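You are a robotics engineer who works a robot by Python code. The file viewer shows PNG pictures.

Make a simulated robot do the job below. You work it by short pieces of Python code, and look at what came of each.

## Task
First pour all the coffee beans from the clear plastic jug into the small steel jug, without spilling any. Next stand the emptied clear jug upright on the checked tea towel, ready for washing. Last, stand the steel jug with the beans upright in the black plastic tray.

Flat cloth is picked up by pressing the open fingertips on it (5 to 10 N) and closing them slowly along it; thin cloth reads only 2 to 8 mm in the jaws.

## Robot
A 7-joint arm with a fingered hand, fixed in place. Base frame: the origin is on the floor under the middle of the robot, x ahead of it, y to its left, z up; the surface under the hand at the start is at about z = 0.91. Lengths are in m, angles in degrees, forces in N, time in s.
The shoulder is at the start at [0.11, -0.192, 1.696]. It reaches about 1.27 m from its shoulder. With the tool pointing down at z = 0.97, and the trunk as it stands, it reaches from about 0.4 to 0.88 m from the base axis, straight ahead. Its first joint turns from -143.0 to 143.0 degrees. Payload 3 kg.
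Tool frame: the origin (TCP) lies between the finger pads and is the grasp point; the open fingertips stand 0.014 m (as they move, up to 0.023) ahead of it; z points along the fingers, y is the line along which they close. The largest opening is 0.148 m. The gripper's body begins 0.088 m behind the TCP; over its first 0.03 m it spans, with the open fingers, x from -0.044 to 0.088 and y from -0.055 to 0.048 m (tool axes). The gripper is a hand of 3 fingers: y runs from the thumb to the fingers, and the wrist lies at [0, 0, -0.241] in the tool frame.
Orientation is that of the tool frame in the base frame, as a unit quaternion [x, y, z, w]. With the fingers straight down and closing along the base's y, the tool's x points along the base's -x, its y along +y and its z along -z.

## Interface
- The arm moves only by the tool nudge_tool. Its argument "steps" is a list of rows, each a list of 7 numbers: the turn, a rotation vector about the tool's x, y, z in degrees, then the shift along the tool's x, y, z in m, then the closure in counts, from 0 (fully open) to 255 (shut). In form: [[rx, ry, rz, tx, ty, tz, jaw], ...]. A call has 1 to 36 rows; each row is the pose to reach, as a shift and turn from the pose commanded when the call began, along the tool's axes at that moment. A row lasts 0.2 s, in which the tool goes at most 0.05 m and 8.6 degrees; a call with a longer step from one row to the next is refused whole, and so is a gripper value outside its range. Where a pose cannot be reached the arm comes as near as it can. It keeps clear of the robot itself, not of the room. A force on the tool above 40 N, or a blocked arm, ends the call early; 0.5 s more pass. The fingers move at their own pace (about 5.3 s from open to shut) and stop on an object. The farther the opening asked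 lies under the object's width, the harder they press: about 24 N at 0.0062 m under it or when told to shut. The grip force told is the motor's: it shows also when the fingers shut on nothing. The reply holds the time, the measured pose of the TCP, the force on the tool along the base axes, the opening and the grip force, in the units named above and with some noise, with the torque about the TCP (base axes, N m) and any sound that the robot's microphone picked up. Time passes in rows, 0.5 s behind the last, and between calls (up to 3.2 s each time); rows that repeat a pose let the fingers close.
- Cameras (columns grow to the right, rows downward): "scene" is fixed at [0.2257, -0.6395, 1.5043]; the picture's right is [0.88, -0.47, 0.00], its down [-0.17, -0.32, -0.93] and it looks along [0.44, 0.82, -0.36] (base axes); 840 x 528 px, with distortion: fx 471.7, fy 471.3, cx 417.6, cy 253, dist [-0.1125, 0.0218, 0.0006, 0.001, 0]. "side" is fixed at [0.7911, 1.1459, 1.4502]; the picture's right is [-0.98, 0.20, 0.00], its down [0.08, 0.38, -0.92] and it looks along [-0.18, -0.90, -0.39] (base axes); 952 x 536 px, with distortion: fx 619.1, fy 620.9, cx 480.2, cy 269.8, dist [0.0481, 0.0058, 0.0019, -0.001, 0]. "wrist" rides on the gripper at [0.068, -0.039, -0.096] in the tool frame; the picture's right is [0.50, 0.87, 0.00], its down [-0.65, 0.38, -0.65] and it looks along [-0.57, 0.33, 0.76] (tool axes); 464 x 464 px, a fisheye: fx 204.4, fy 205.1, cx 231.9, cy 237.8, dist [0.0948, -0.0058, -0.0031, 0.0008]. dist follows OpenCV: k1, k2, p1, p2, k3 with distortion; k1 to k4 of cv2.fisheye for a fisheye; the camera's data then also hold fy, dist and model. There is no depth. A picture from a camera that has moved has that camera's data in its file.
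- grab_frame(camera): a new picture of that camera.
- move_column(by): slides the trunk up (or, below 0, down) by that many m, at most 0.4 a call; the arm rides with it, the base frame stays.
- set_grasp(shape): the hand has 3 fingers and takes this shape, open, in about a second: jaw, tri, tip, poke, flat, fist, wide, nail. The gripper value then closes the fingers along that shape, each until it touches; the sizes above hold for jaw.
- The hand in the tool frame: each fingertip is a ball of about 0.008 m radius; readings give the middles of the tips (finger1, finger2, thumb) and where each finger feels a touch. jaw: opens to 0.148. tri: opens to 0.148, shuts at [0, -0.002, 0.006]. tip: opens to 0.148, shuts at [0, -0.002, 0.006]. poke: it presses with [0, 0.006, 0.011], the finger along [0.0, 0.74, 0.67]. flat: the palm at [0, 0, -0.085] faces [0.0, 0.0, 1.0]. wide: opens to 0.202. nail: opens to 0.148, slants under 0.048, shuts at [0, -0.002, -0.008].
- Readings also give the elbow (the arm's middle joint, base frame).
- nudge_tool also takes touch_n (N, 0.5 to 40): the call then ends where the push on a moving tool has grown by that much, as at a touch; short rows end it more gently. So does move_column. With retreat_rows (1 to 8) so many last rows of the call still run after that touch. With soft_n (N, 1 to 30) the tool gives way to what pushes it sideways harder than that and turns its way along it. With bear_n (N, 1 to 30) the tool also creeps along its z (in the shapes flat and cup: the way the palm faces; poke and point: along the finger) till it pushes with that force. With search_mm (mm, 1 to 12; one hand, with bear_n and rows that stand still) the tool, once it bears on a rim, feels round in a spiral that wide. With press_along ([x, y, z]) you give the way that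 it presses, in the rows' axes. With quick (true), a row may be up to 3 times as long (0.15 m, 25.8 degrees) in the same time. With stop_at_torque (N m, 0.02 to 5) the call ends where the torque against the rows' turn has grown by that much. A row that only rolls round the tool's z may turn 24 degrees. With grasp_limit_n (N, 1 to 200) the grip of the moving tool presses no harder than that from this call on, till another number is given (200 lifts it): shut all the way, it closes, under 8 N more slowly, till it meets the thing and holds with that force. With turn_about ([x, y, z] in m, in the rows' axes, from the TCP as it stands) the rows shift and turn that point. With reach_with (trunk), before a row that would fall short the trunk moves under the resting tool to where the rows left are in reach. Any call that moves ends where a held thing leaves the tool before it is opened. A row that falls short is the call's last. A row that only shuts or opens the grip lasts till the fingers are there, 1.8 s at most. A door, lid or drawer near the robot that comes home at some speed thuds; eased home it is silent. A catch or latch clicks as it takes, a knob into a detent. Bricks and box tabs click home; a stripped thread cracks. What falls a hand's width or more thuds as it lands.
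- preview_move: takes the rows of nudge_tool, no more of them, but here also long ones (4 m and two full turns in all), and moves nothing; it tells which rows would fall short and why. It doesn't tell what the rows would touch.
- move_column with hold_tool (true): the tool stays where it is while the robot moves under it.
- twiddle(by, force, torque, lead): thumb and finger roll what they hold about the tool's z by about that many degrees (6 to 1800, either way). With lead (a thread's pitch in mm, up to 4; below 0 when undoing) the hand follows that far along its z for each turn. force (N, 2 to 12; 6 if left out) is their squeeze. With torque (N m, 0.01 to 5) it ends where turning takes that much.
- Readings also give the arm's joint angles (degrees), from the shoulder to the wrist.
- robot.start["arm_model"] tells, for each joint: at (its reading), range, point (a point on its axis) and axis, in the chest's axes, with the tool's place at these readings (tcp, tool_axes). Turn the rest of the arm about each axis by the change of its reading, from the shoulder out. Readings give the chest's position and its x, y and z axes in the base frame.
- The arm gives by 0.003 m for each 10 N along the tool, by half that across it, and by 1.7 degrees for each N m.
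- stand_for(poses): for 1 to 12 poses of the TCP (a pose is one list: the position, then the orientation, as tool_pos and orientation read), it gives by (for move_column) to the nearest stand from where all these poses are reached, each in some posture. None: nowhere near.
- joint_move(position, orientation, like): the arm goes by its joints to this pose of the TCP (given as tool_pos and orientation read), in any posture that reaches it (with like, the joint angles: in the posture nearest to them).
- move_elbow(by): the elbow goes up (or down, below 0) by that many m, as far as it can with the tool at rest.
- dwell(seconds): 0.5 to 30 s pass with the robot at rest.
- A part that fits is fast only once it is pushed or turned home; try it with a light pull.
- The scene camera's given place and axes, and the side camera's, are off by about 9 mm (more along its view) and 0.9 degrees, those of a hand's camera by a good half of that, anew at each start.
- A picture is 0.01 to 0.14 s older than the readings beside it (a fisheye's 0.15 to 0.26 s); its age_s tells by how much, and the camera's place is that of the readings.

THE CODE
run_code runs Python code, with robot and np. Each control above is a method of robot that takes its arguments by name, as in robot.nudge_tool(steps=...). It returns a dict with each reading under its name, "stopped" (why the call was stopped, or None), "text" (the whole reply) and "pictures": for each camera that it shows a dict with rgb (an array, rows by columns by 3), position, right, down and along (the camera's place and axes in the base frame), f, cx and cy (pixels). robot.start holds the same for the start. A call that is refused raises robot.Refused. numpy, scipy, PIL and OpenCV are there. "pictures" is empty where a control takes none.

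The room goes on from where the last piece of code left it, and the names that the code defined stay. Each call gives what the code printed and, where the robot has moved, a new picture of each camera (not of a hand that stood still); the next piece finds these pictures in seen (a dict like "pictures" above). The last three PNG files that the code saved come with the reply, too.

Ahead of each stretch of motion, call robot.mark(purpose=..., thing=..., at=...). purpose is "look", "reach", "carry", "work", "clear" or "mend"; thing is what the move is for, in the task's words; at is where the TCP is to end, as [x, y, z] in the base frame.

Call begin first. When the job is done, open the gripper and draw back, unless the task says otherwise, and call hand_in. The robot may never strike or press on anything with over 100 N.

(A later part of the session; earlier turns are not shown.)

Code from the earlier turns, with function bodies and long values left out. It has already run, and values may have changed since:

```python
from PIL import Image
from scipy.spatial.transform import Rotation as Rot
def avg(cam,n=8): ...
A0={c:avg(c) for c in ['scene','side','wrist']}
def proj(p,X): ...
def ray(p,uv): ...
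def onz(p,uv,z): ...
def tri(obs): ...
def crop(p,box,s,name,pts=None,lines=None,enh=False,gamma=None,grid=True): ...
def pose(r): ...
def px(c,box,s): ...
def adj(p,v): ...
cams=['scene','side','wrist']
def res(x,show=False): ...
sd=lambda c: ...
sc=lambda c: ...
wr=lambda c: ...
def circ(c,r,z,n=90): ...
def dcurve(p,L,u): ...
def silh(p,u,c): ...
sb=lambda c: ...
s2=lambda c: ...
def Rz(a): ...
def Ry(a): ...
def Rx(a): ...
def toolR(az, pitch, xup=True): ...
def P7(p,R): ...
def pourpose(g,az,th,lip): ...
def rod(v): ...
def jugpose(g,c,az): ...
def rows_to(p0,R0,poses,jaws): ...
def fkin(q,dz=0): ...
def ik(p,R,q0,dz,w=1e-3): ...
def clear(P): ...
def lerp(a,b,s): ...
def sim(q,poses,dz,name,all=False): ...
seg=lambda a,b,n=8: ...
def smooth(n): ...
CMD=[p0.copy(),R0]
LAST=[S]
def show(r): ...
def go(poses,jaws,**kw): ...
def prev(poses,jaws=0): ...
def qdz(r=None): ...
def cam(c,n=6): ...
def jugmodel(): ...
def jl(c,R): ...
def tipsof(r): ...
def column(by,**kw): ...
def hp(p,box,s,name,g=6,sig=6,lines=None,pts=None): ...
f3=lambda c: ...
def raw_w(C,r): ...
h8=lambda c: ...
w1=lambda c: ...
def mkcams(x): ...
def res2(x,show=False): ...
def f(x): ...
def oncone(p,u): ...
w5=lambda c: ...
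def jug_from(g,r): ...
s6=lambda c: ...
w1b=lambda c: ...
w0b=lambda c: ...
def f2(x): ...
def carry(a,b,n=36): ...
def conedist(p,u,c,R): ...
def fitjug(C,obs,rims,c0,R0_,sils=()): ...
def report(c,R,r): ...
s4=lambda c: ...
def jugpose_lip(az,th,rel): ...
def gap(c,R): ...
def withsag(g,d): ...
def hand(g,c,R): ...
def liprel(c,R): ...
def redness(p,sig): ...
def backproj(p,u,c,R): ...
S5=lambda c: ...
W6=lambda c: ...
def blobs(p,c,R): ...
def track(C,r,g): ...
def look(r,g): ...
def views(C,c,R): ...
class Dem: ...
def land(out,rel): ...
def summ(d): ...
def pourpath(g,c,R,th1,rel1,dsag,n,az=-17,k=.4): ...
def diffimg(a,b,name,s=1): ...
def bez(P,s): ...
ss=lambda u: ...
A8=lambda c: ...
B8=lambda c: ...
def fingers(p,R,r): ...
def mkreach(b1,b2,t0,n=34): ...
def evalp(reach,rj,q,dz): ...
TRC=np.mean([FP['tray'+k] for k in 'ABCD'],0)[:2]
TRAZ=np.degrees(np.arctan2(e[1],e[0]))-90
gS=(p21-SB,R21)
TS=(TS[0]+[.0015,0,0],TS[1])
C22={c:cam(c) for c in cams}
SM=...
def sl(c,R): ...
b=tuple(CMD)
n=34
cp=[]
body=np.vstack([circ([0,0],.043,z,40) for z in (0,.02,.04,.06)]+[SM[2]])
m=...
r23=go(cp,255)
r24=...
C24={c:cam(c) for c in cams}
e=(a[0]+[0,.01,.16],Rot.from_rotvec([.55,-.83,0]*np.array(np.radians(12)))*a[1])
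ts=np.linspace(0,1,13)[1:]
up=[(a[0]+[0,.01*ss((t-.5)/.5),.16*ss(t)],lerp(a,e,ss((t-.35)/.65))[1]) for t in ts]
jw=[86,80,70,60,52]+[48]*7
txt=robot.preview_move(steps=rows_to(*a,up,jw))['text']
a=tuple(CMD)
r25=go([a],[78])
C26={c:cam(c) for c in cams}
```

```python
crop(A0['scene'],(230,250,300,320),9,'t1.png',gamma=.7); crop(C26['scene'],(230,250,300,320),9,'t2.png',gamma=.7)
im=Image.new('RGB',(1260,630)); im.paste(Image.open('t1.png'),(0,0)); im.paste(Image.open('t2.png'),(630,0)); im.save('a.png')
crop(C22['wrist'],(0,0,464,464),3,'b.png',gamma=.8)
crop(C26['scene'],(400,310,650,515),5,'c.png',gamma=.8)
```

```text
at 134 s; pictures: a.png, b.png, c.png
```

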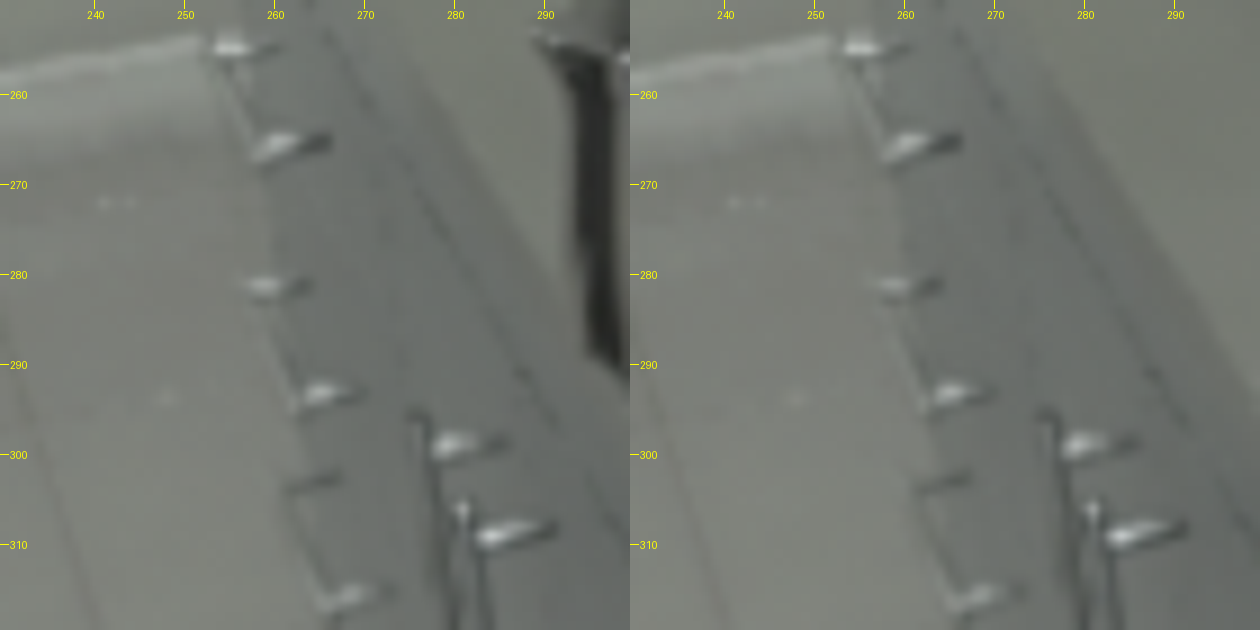

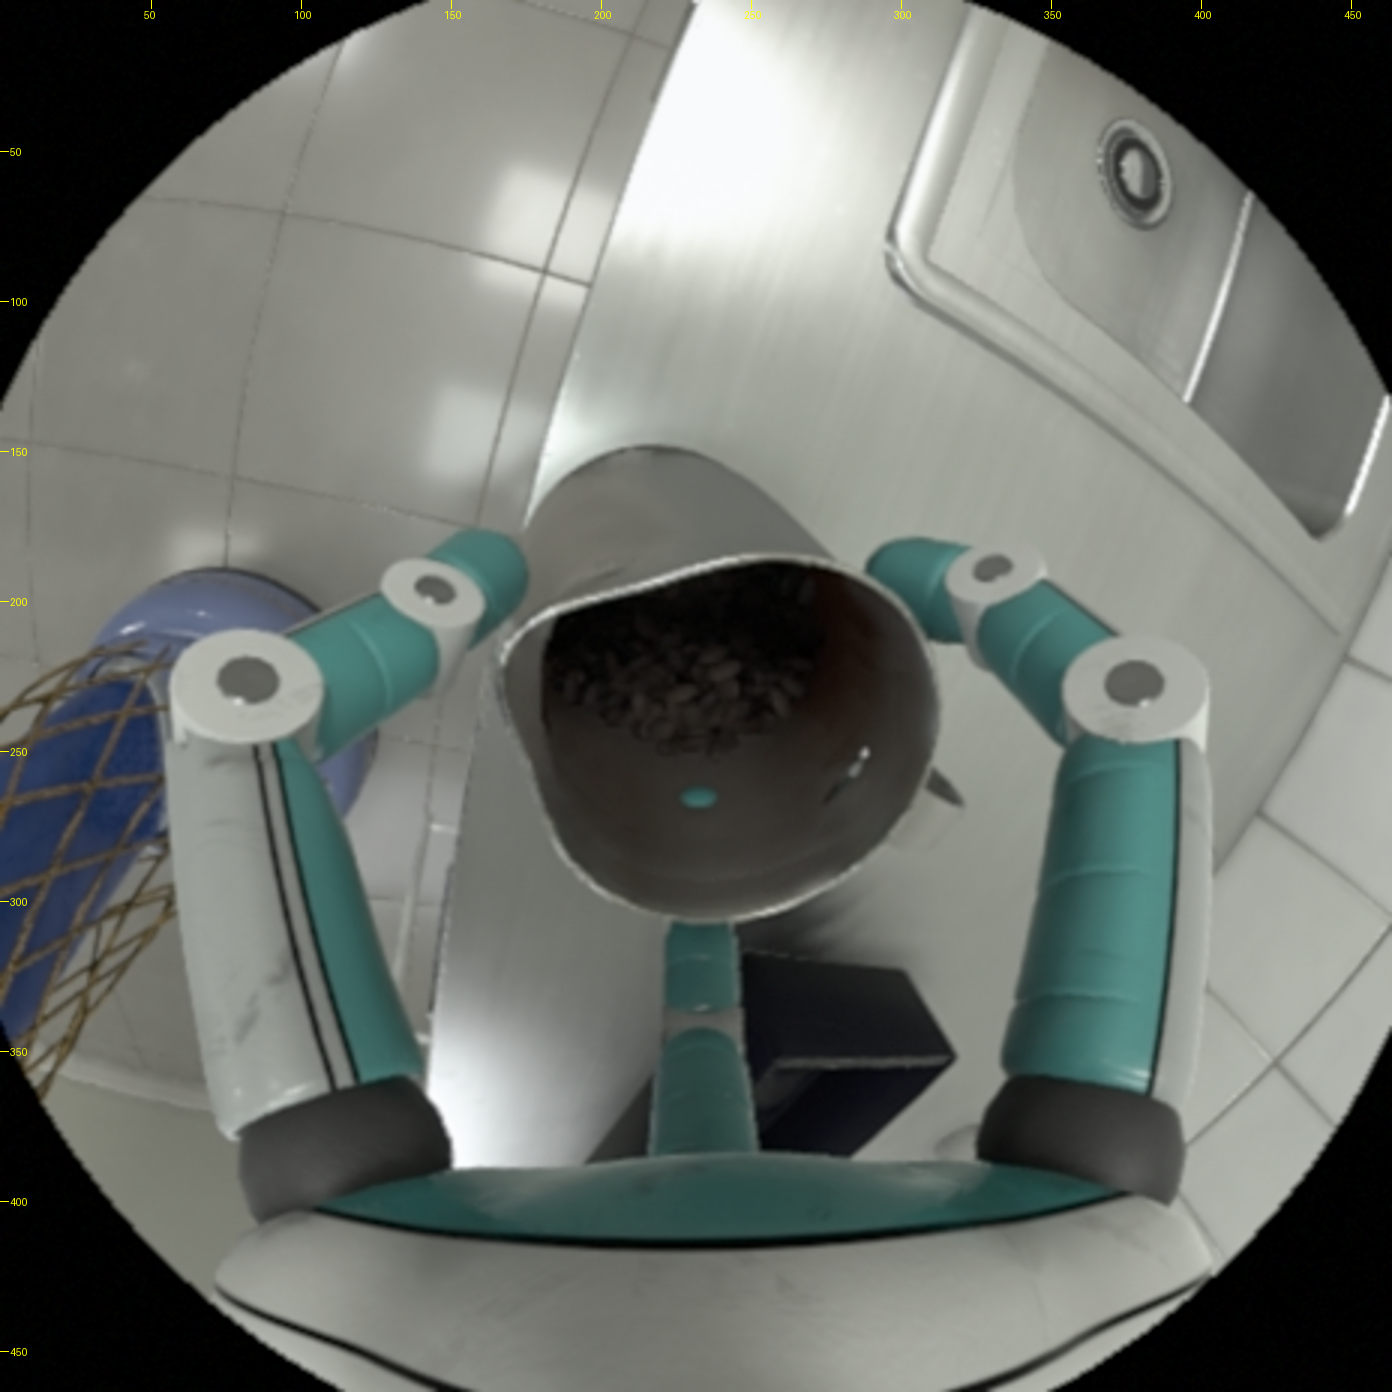

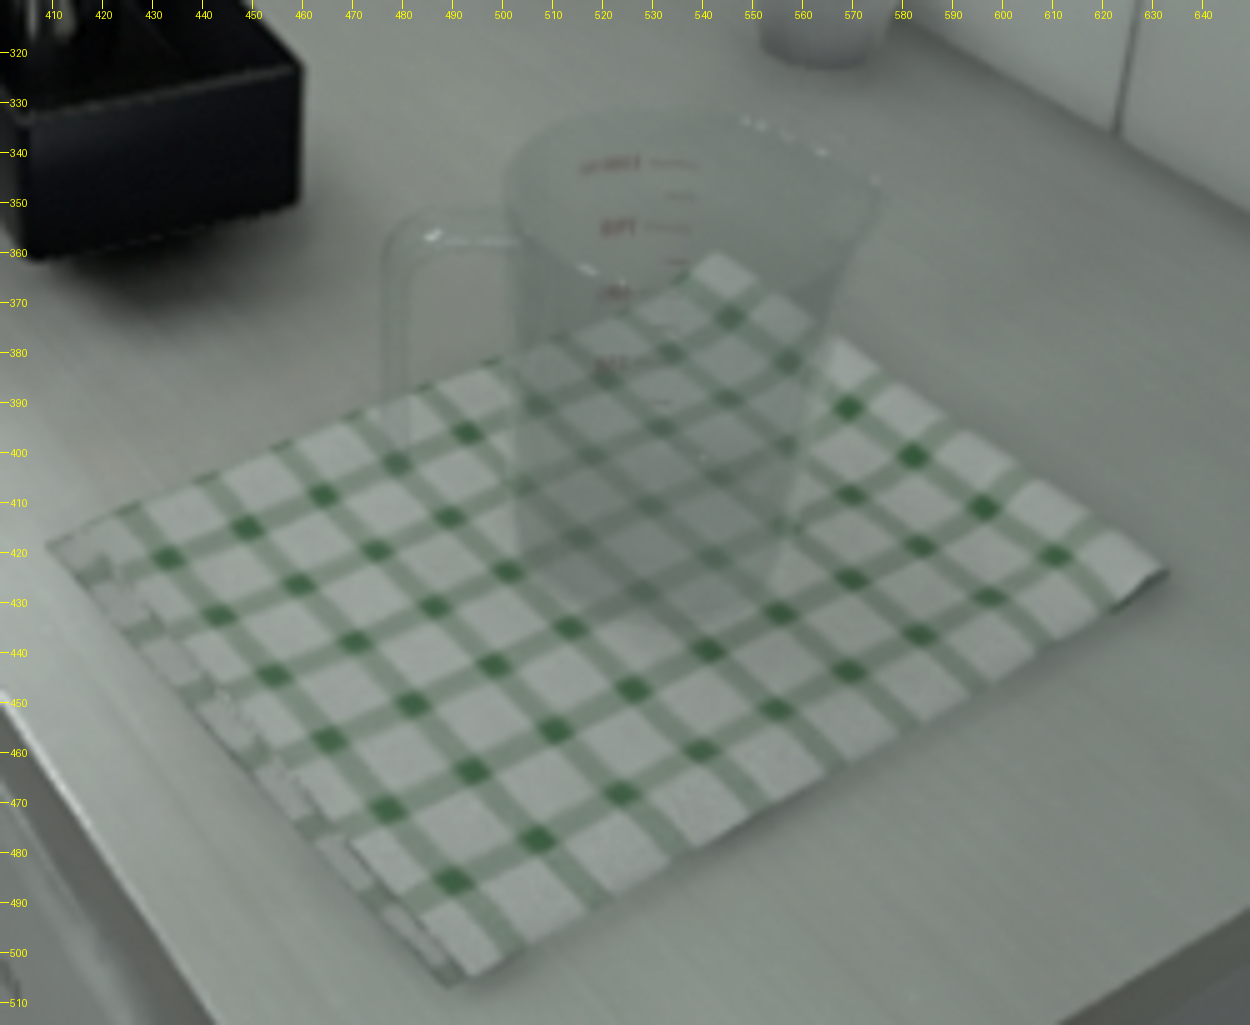

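Request:
hand_in()

```text
Handed in.
```

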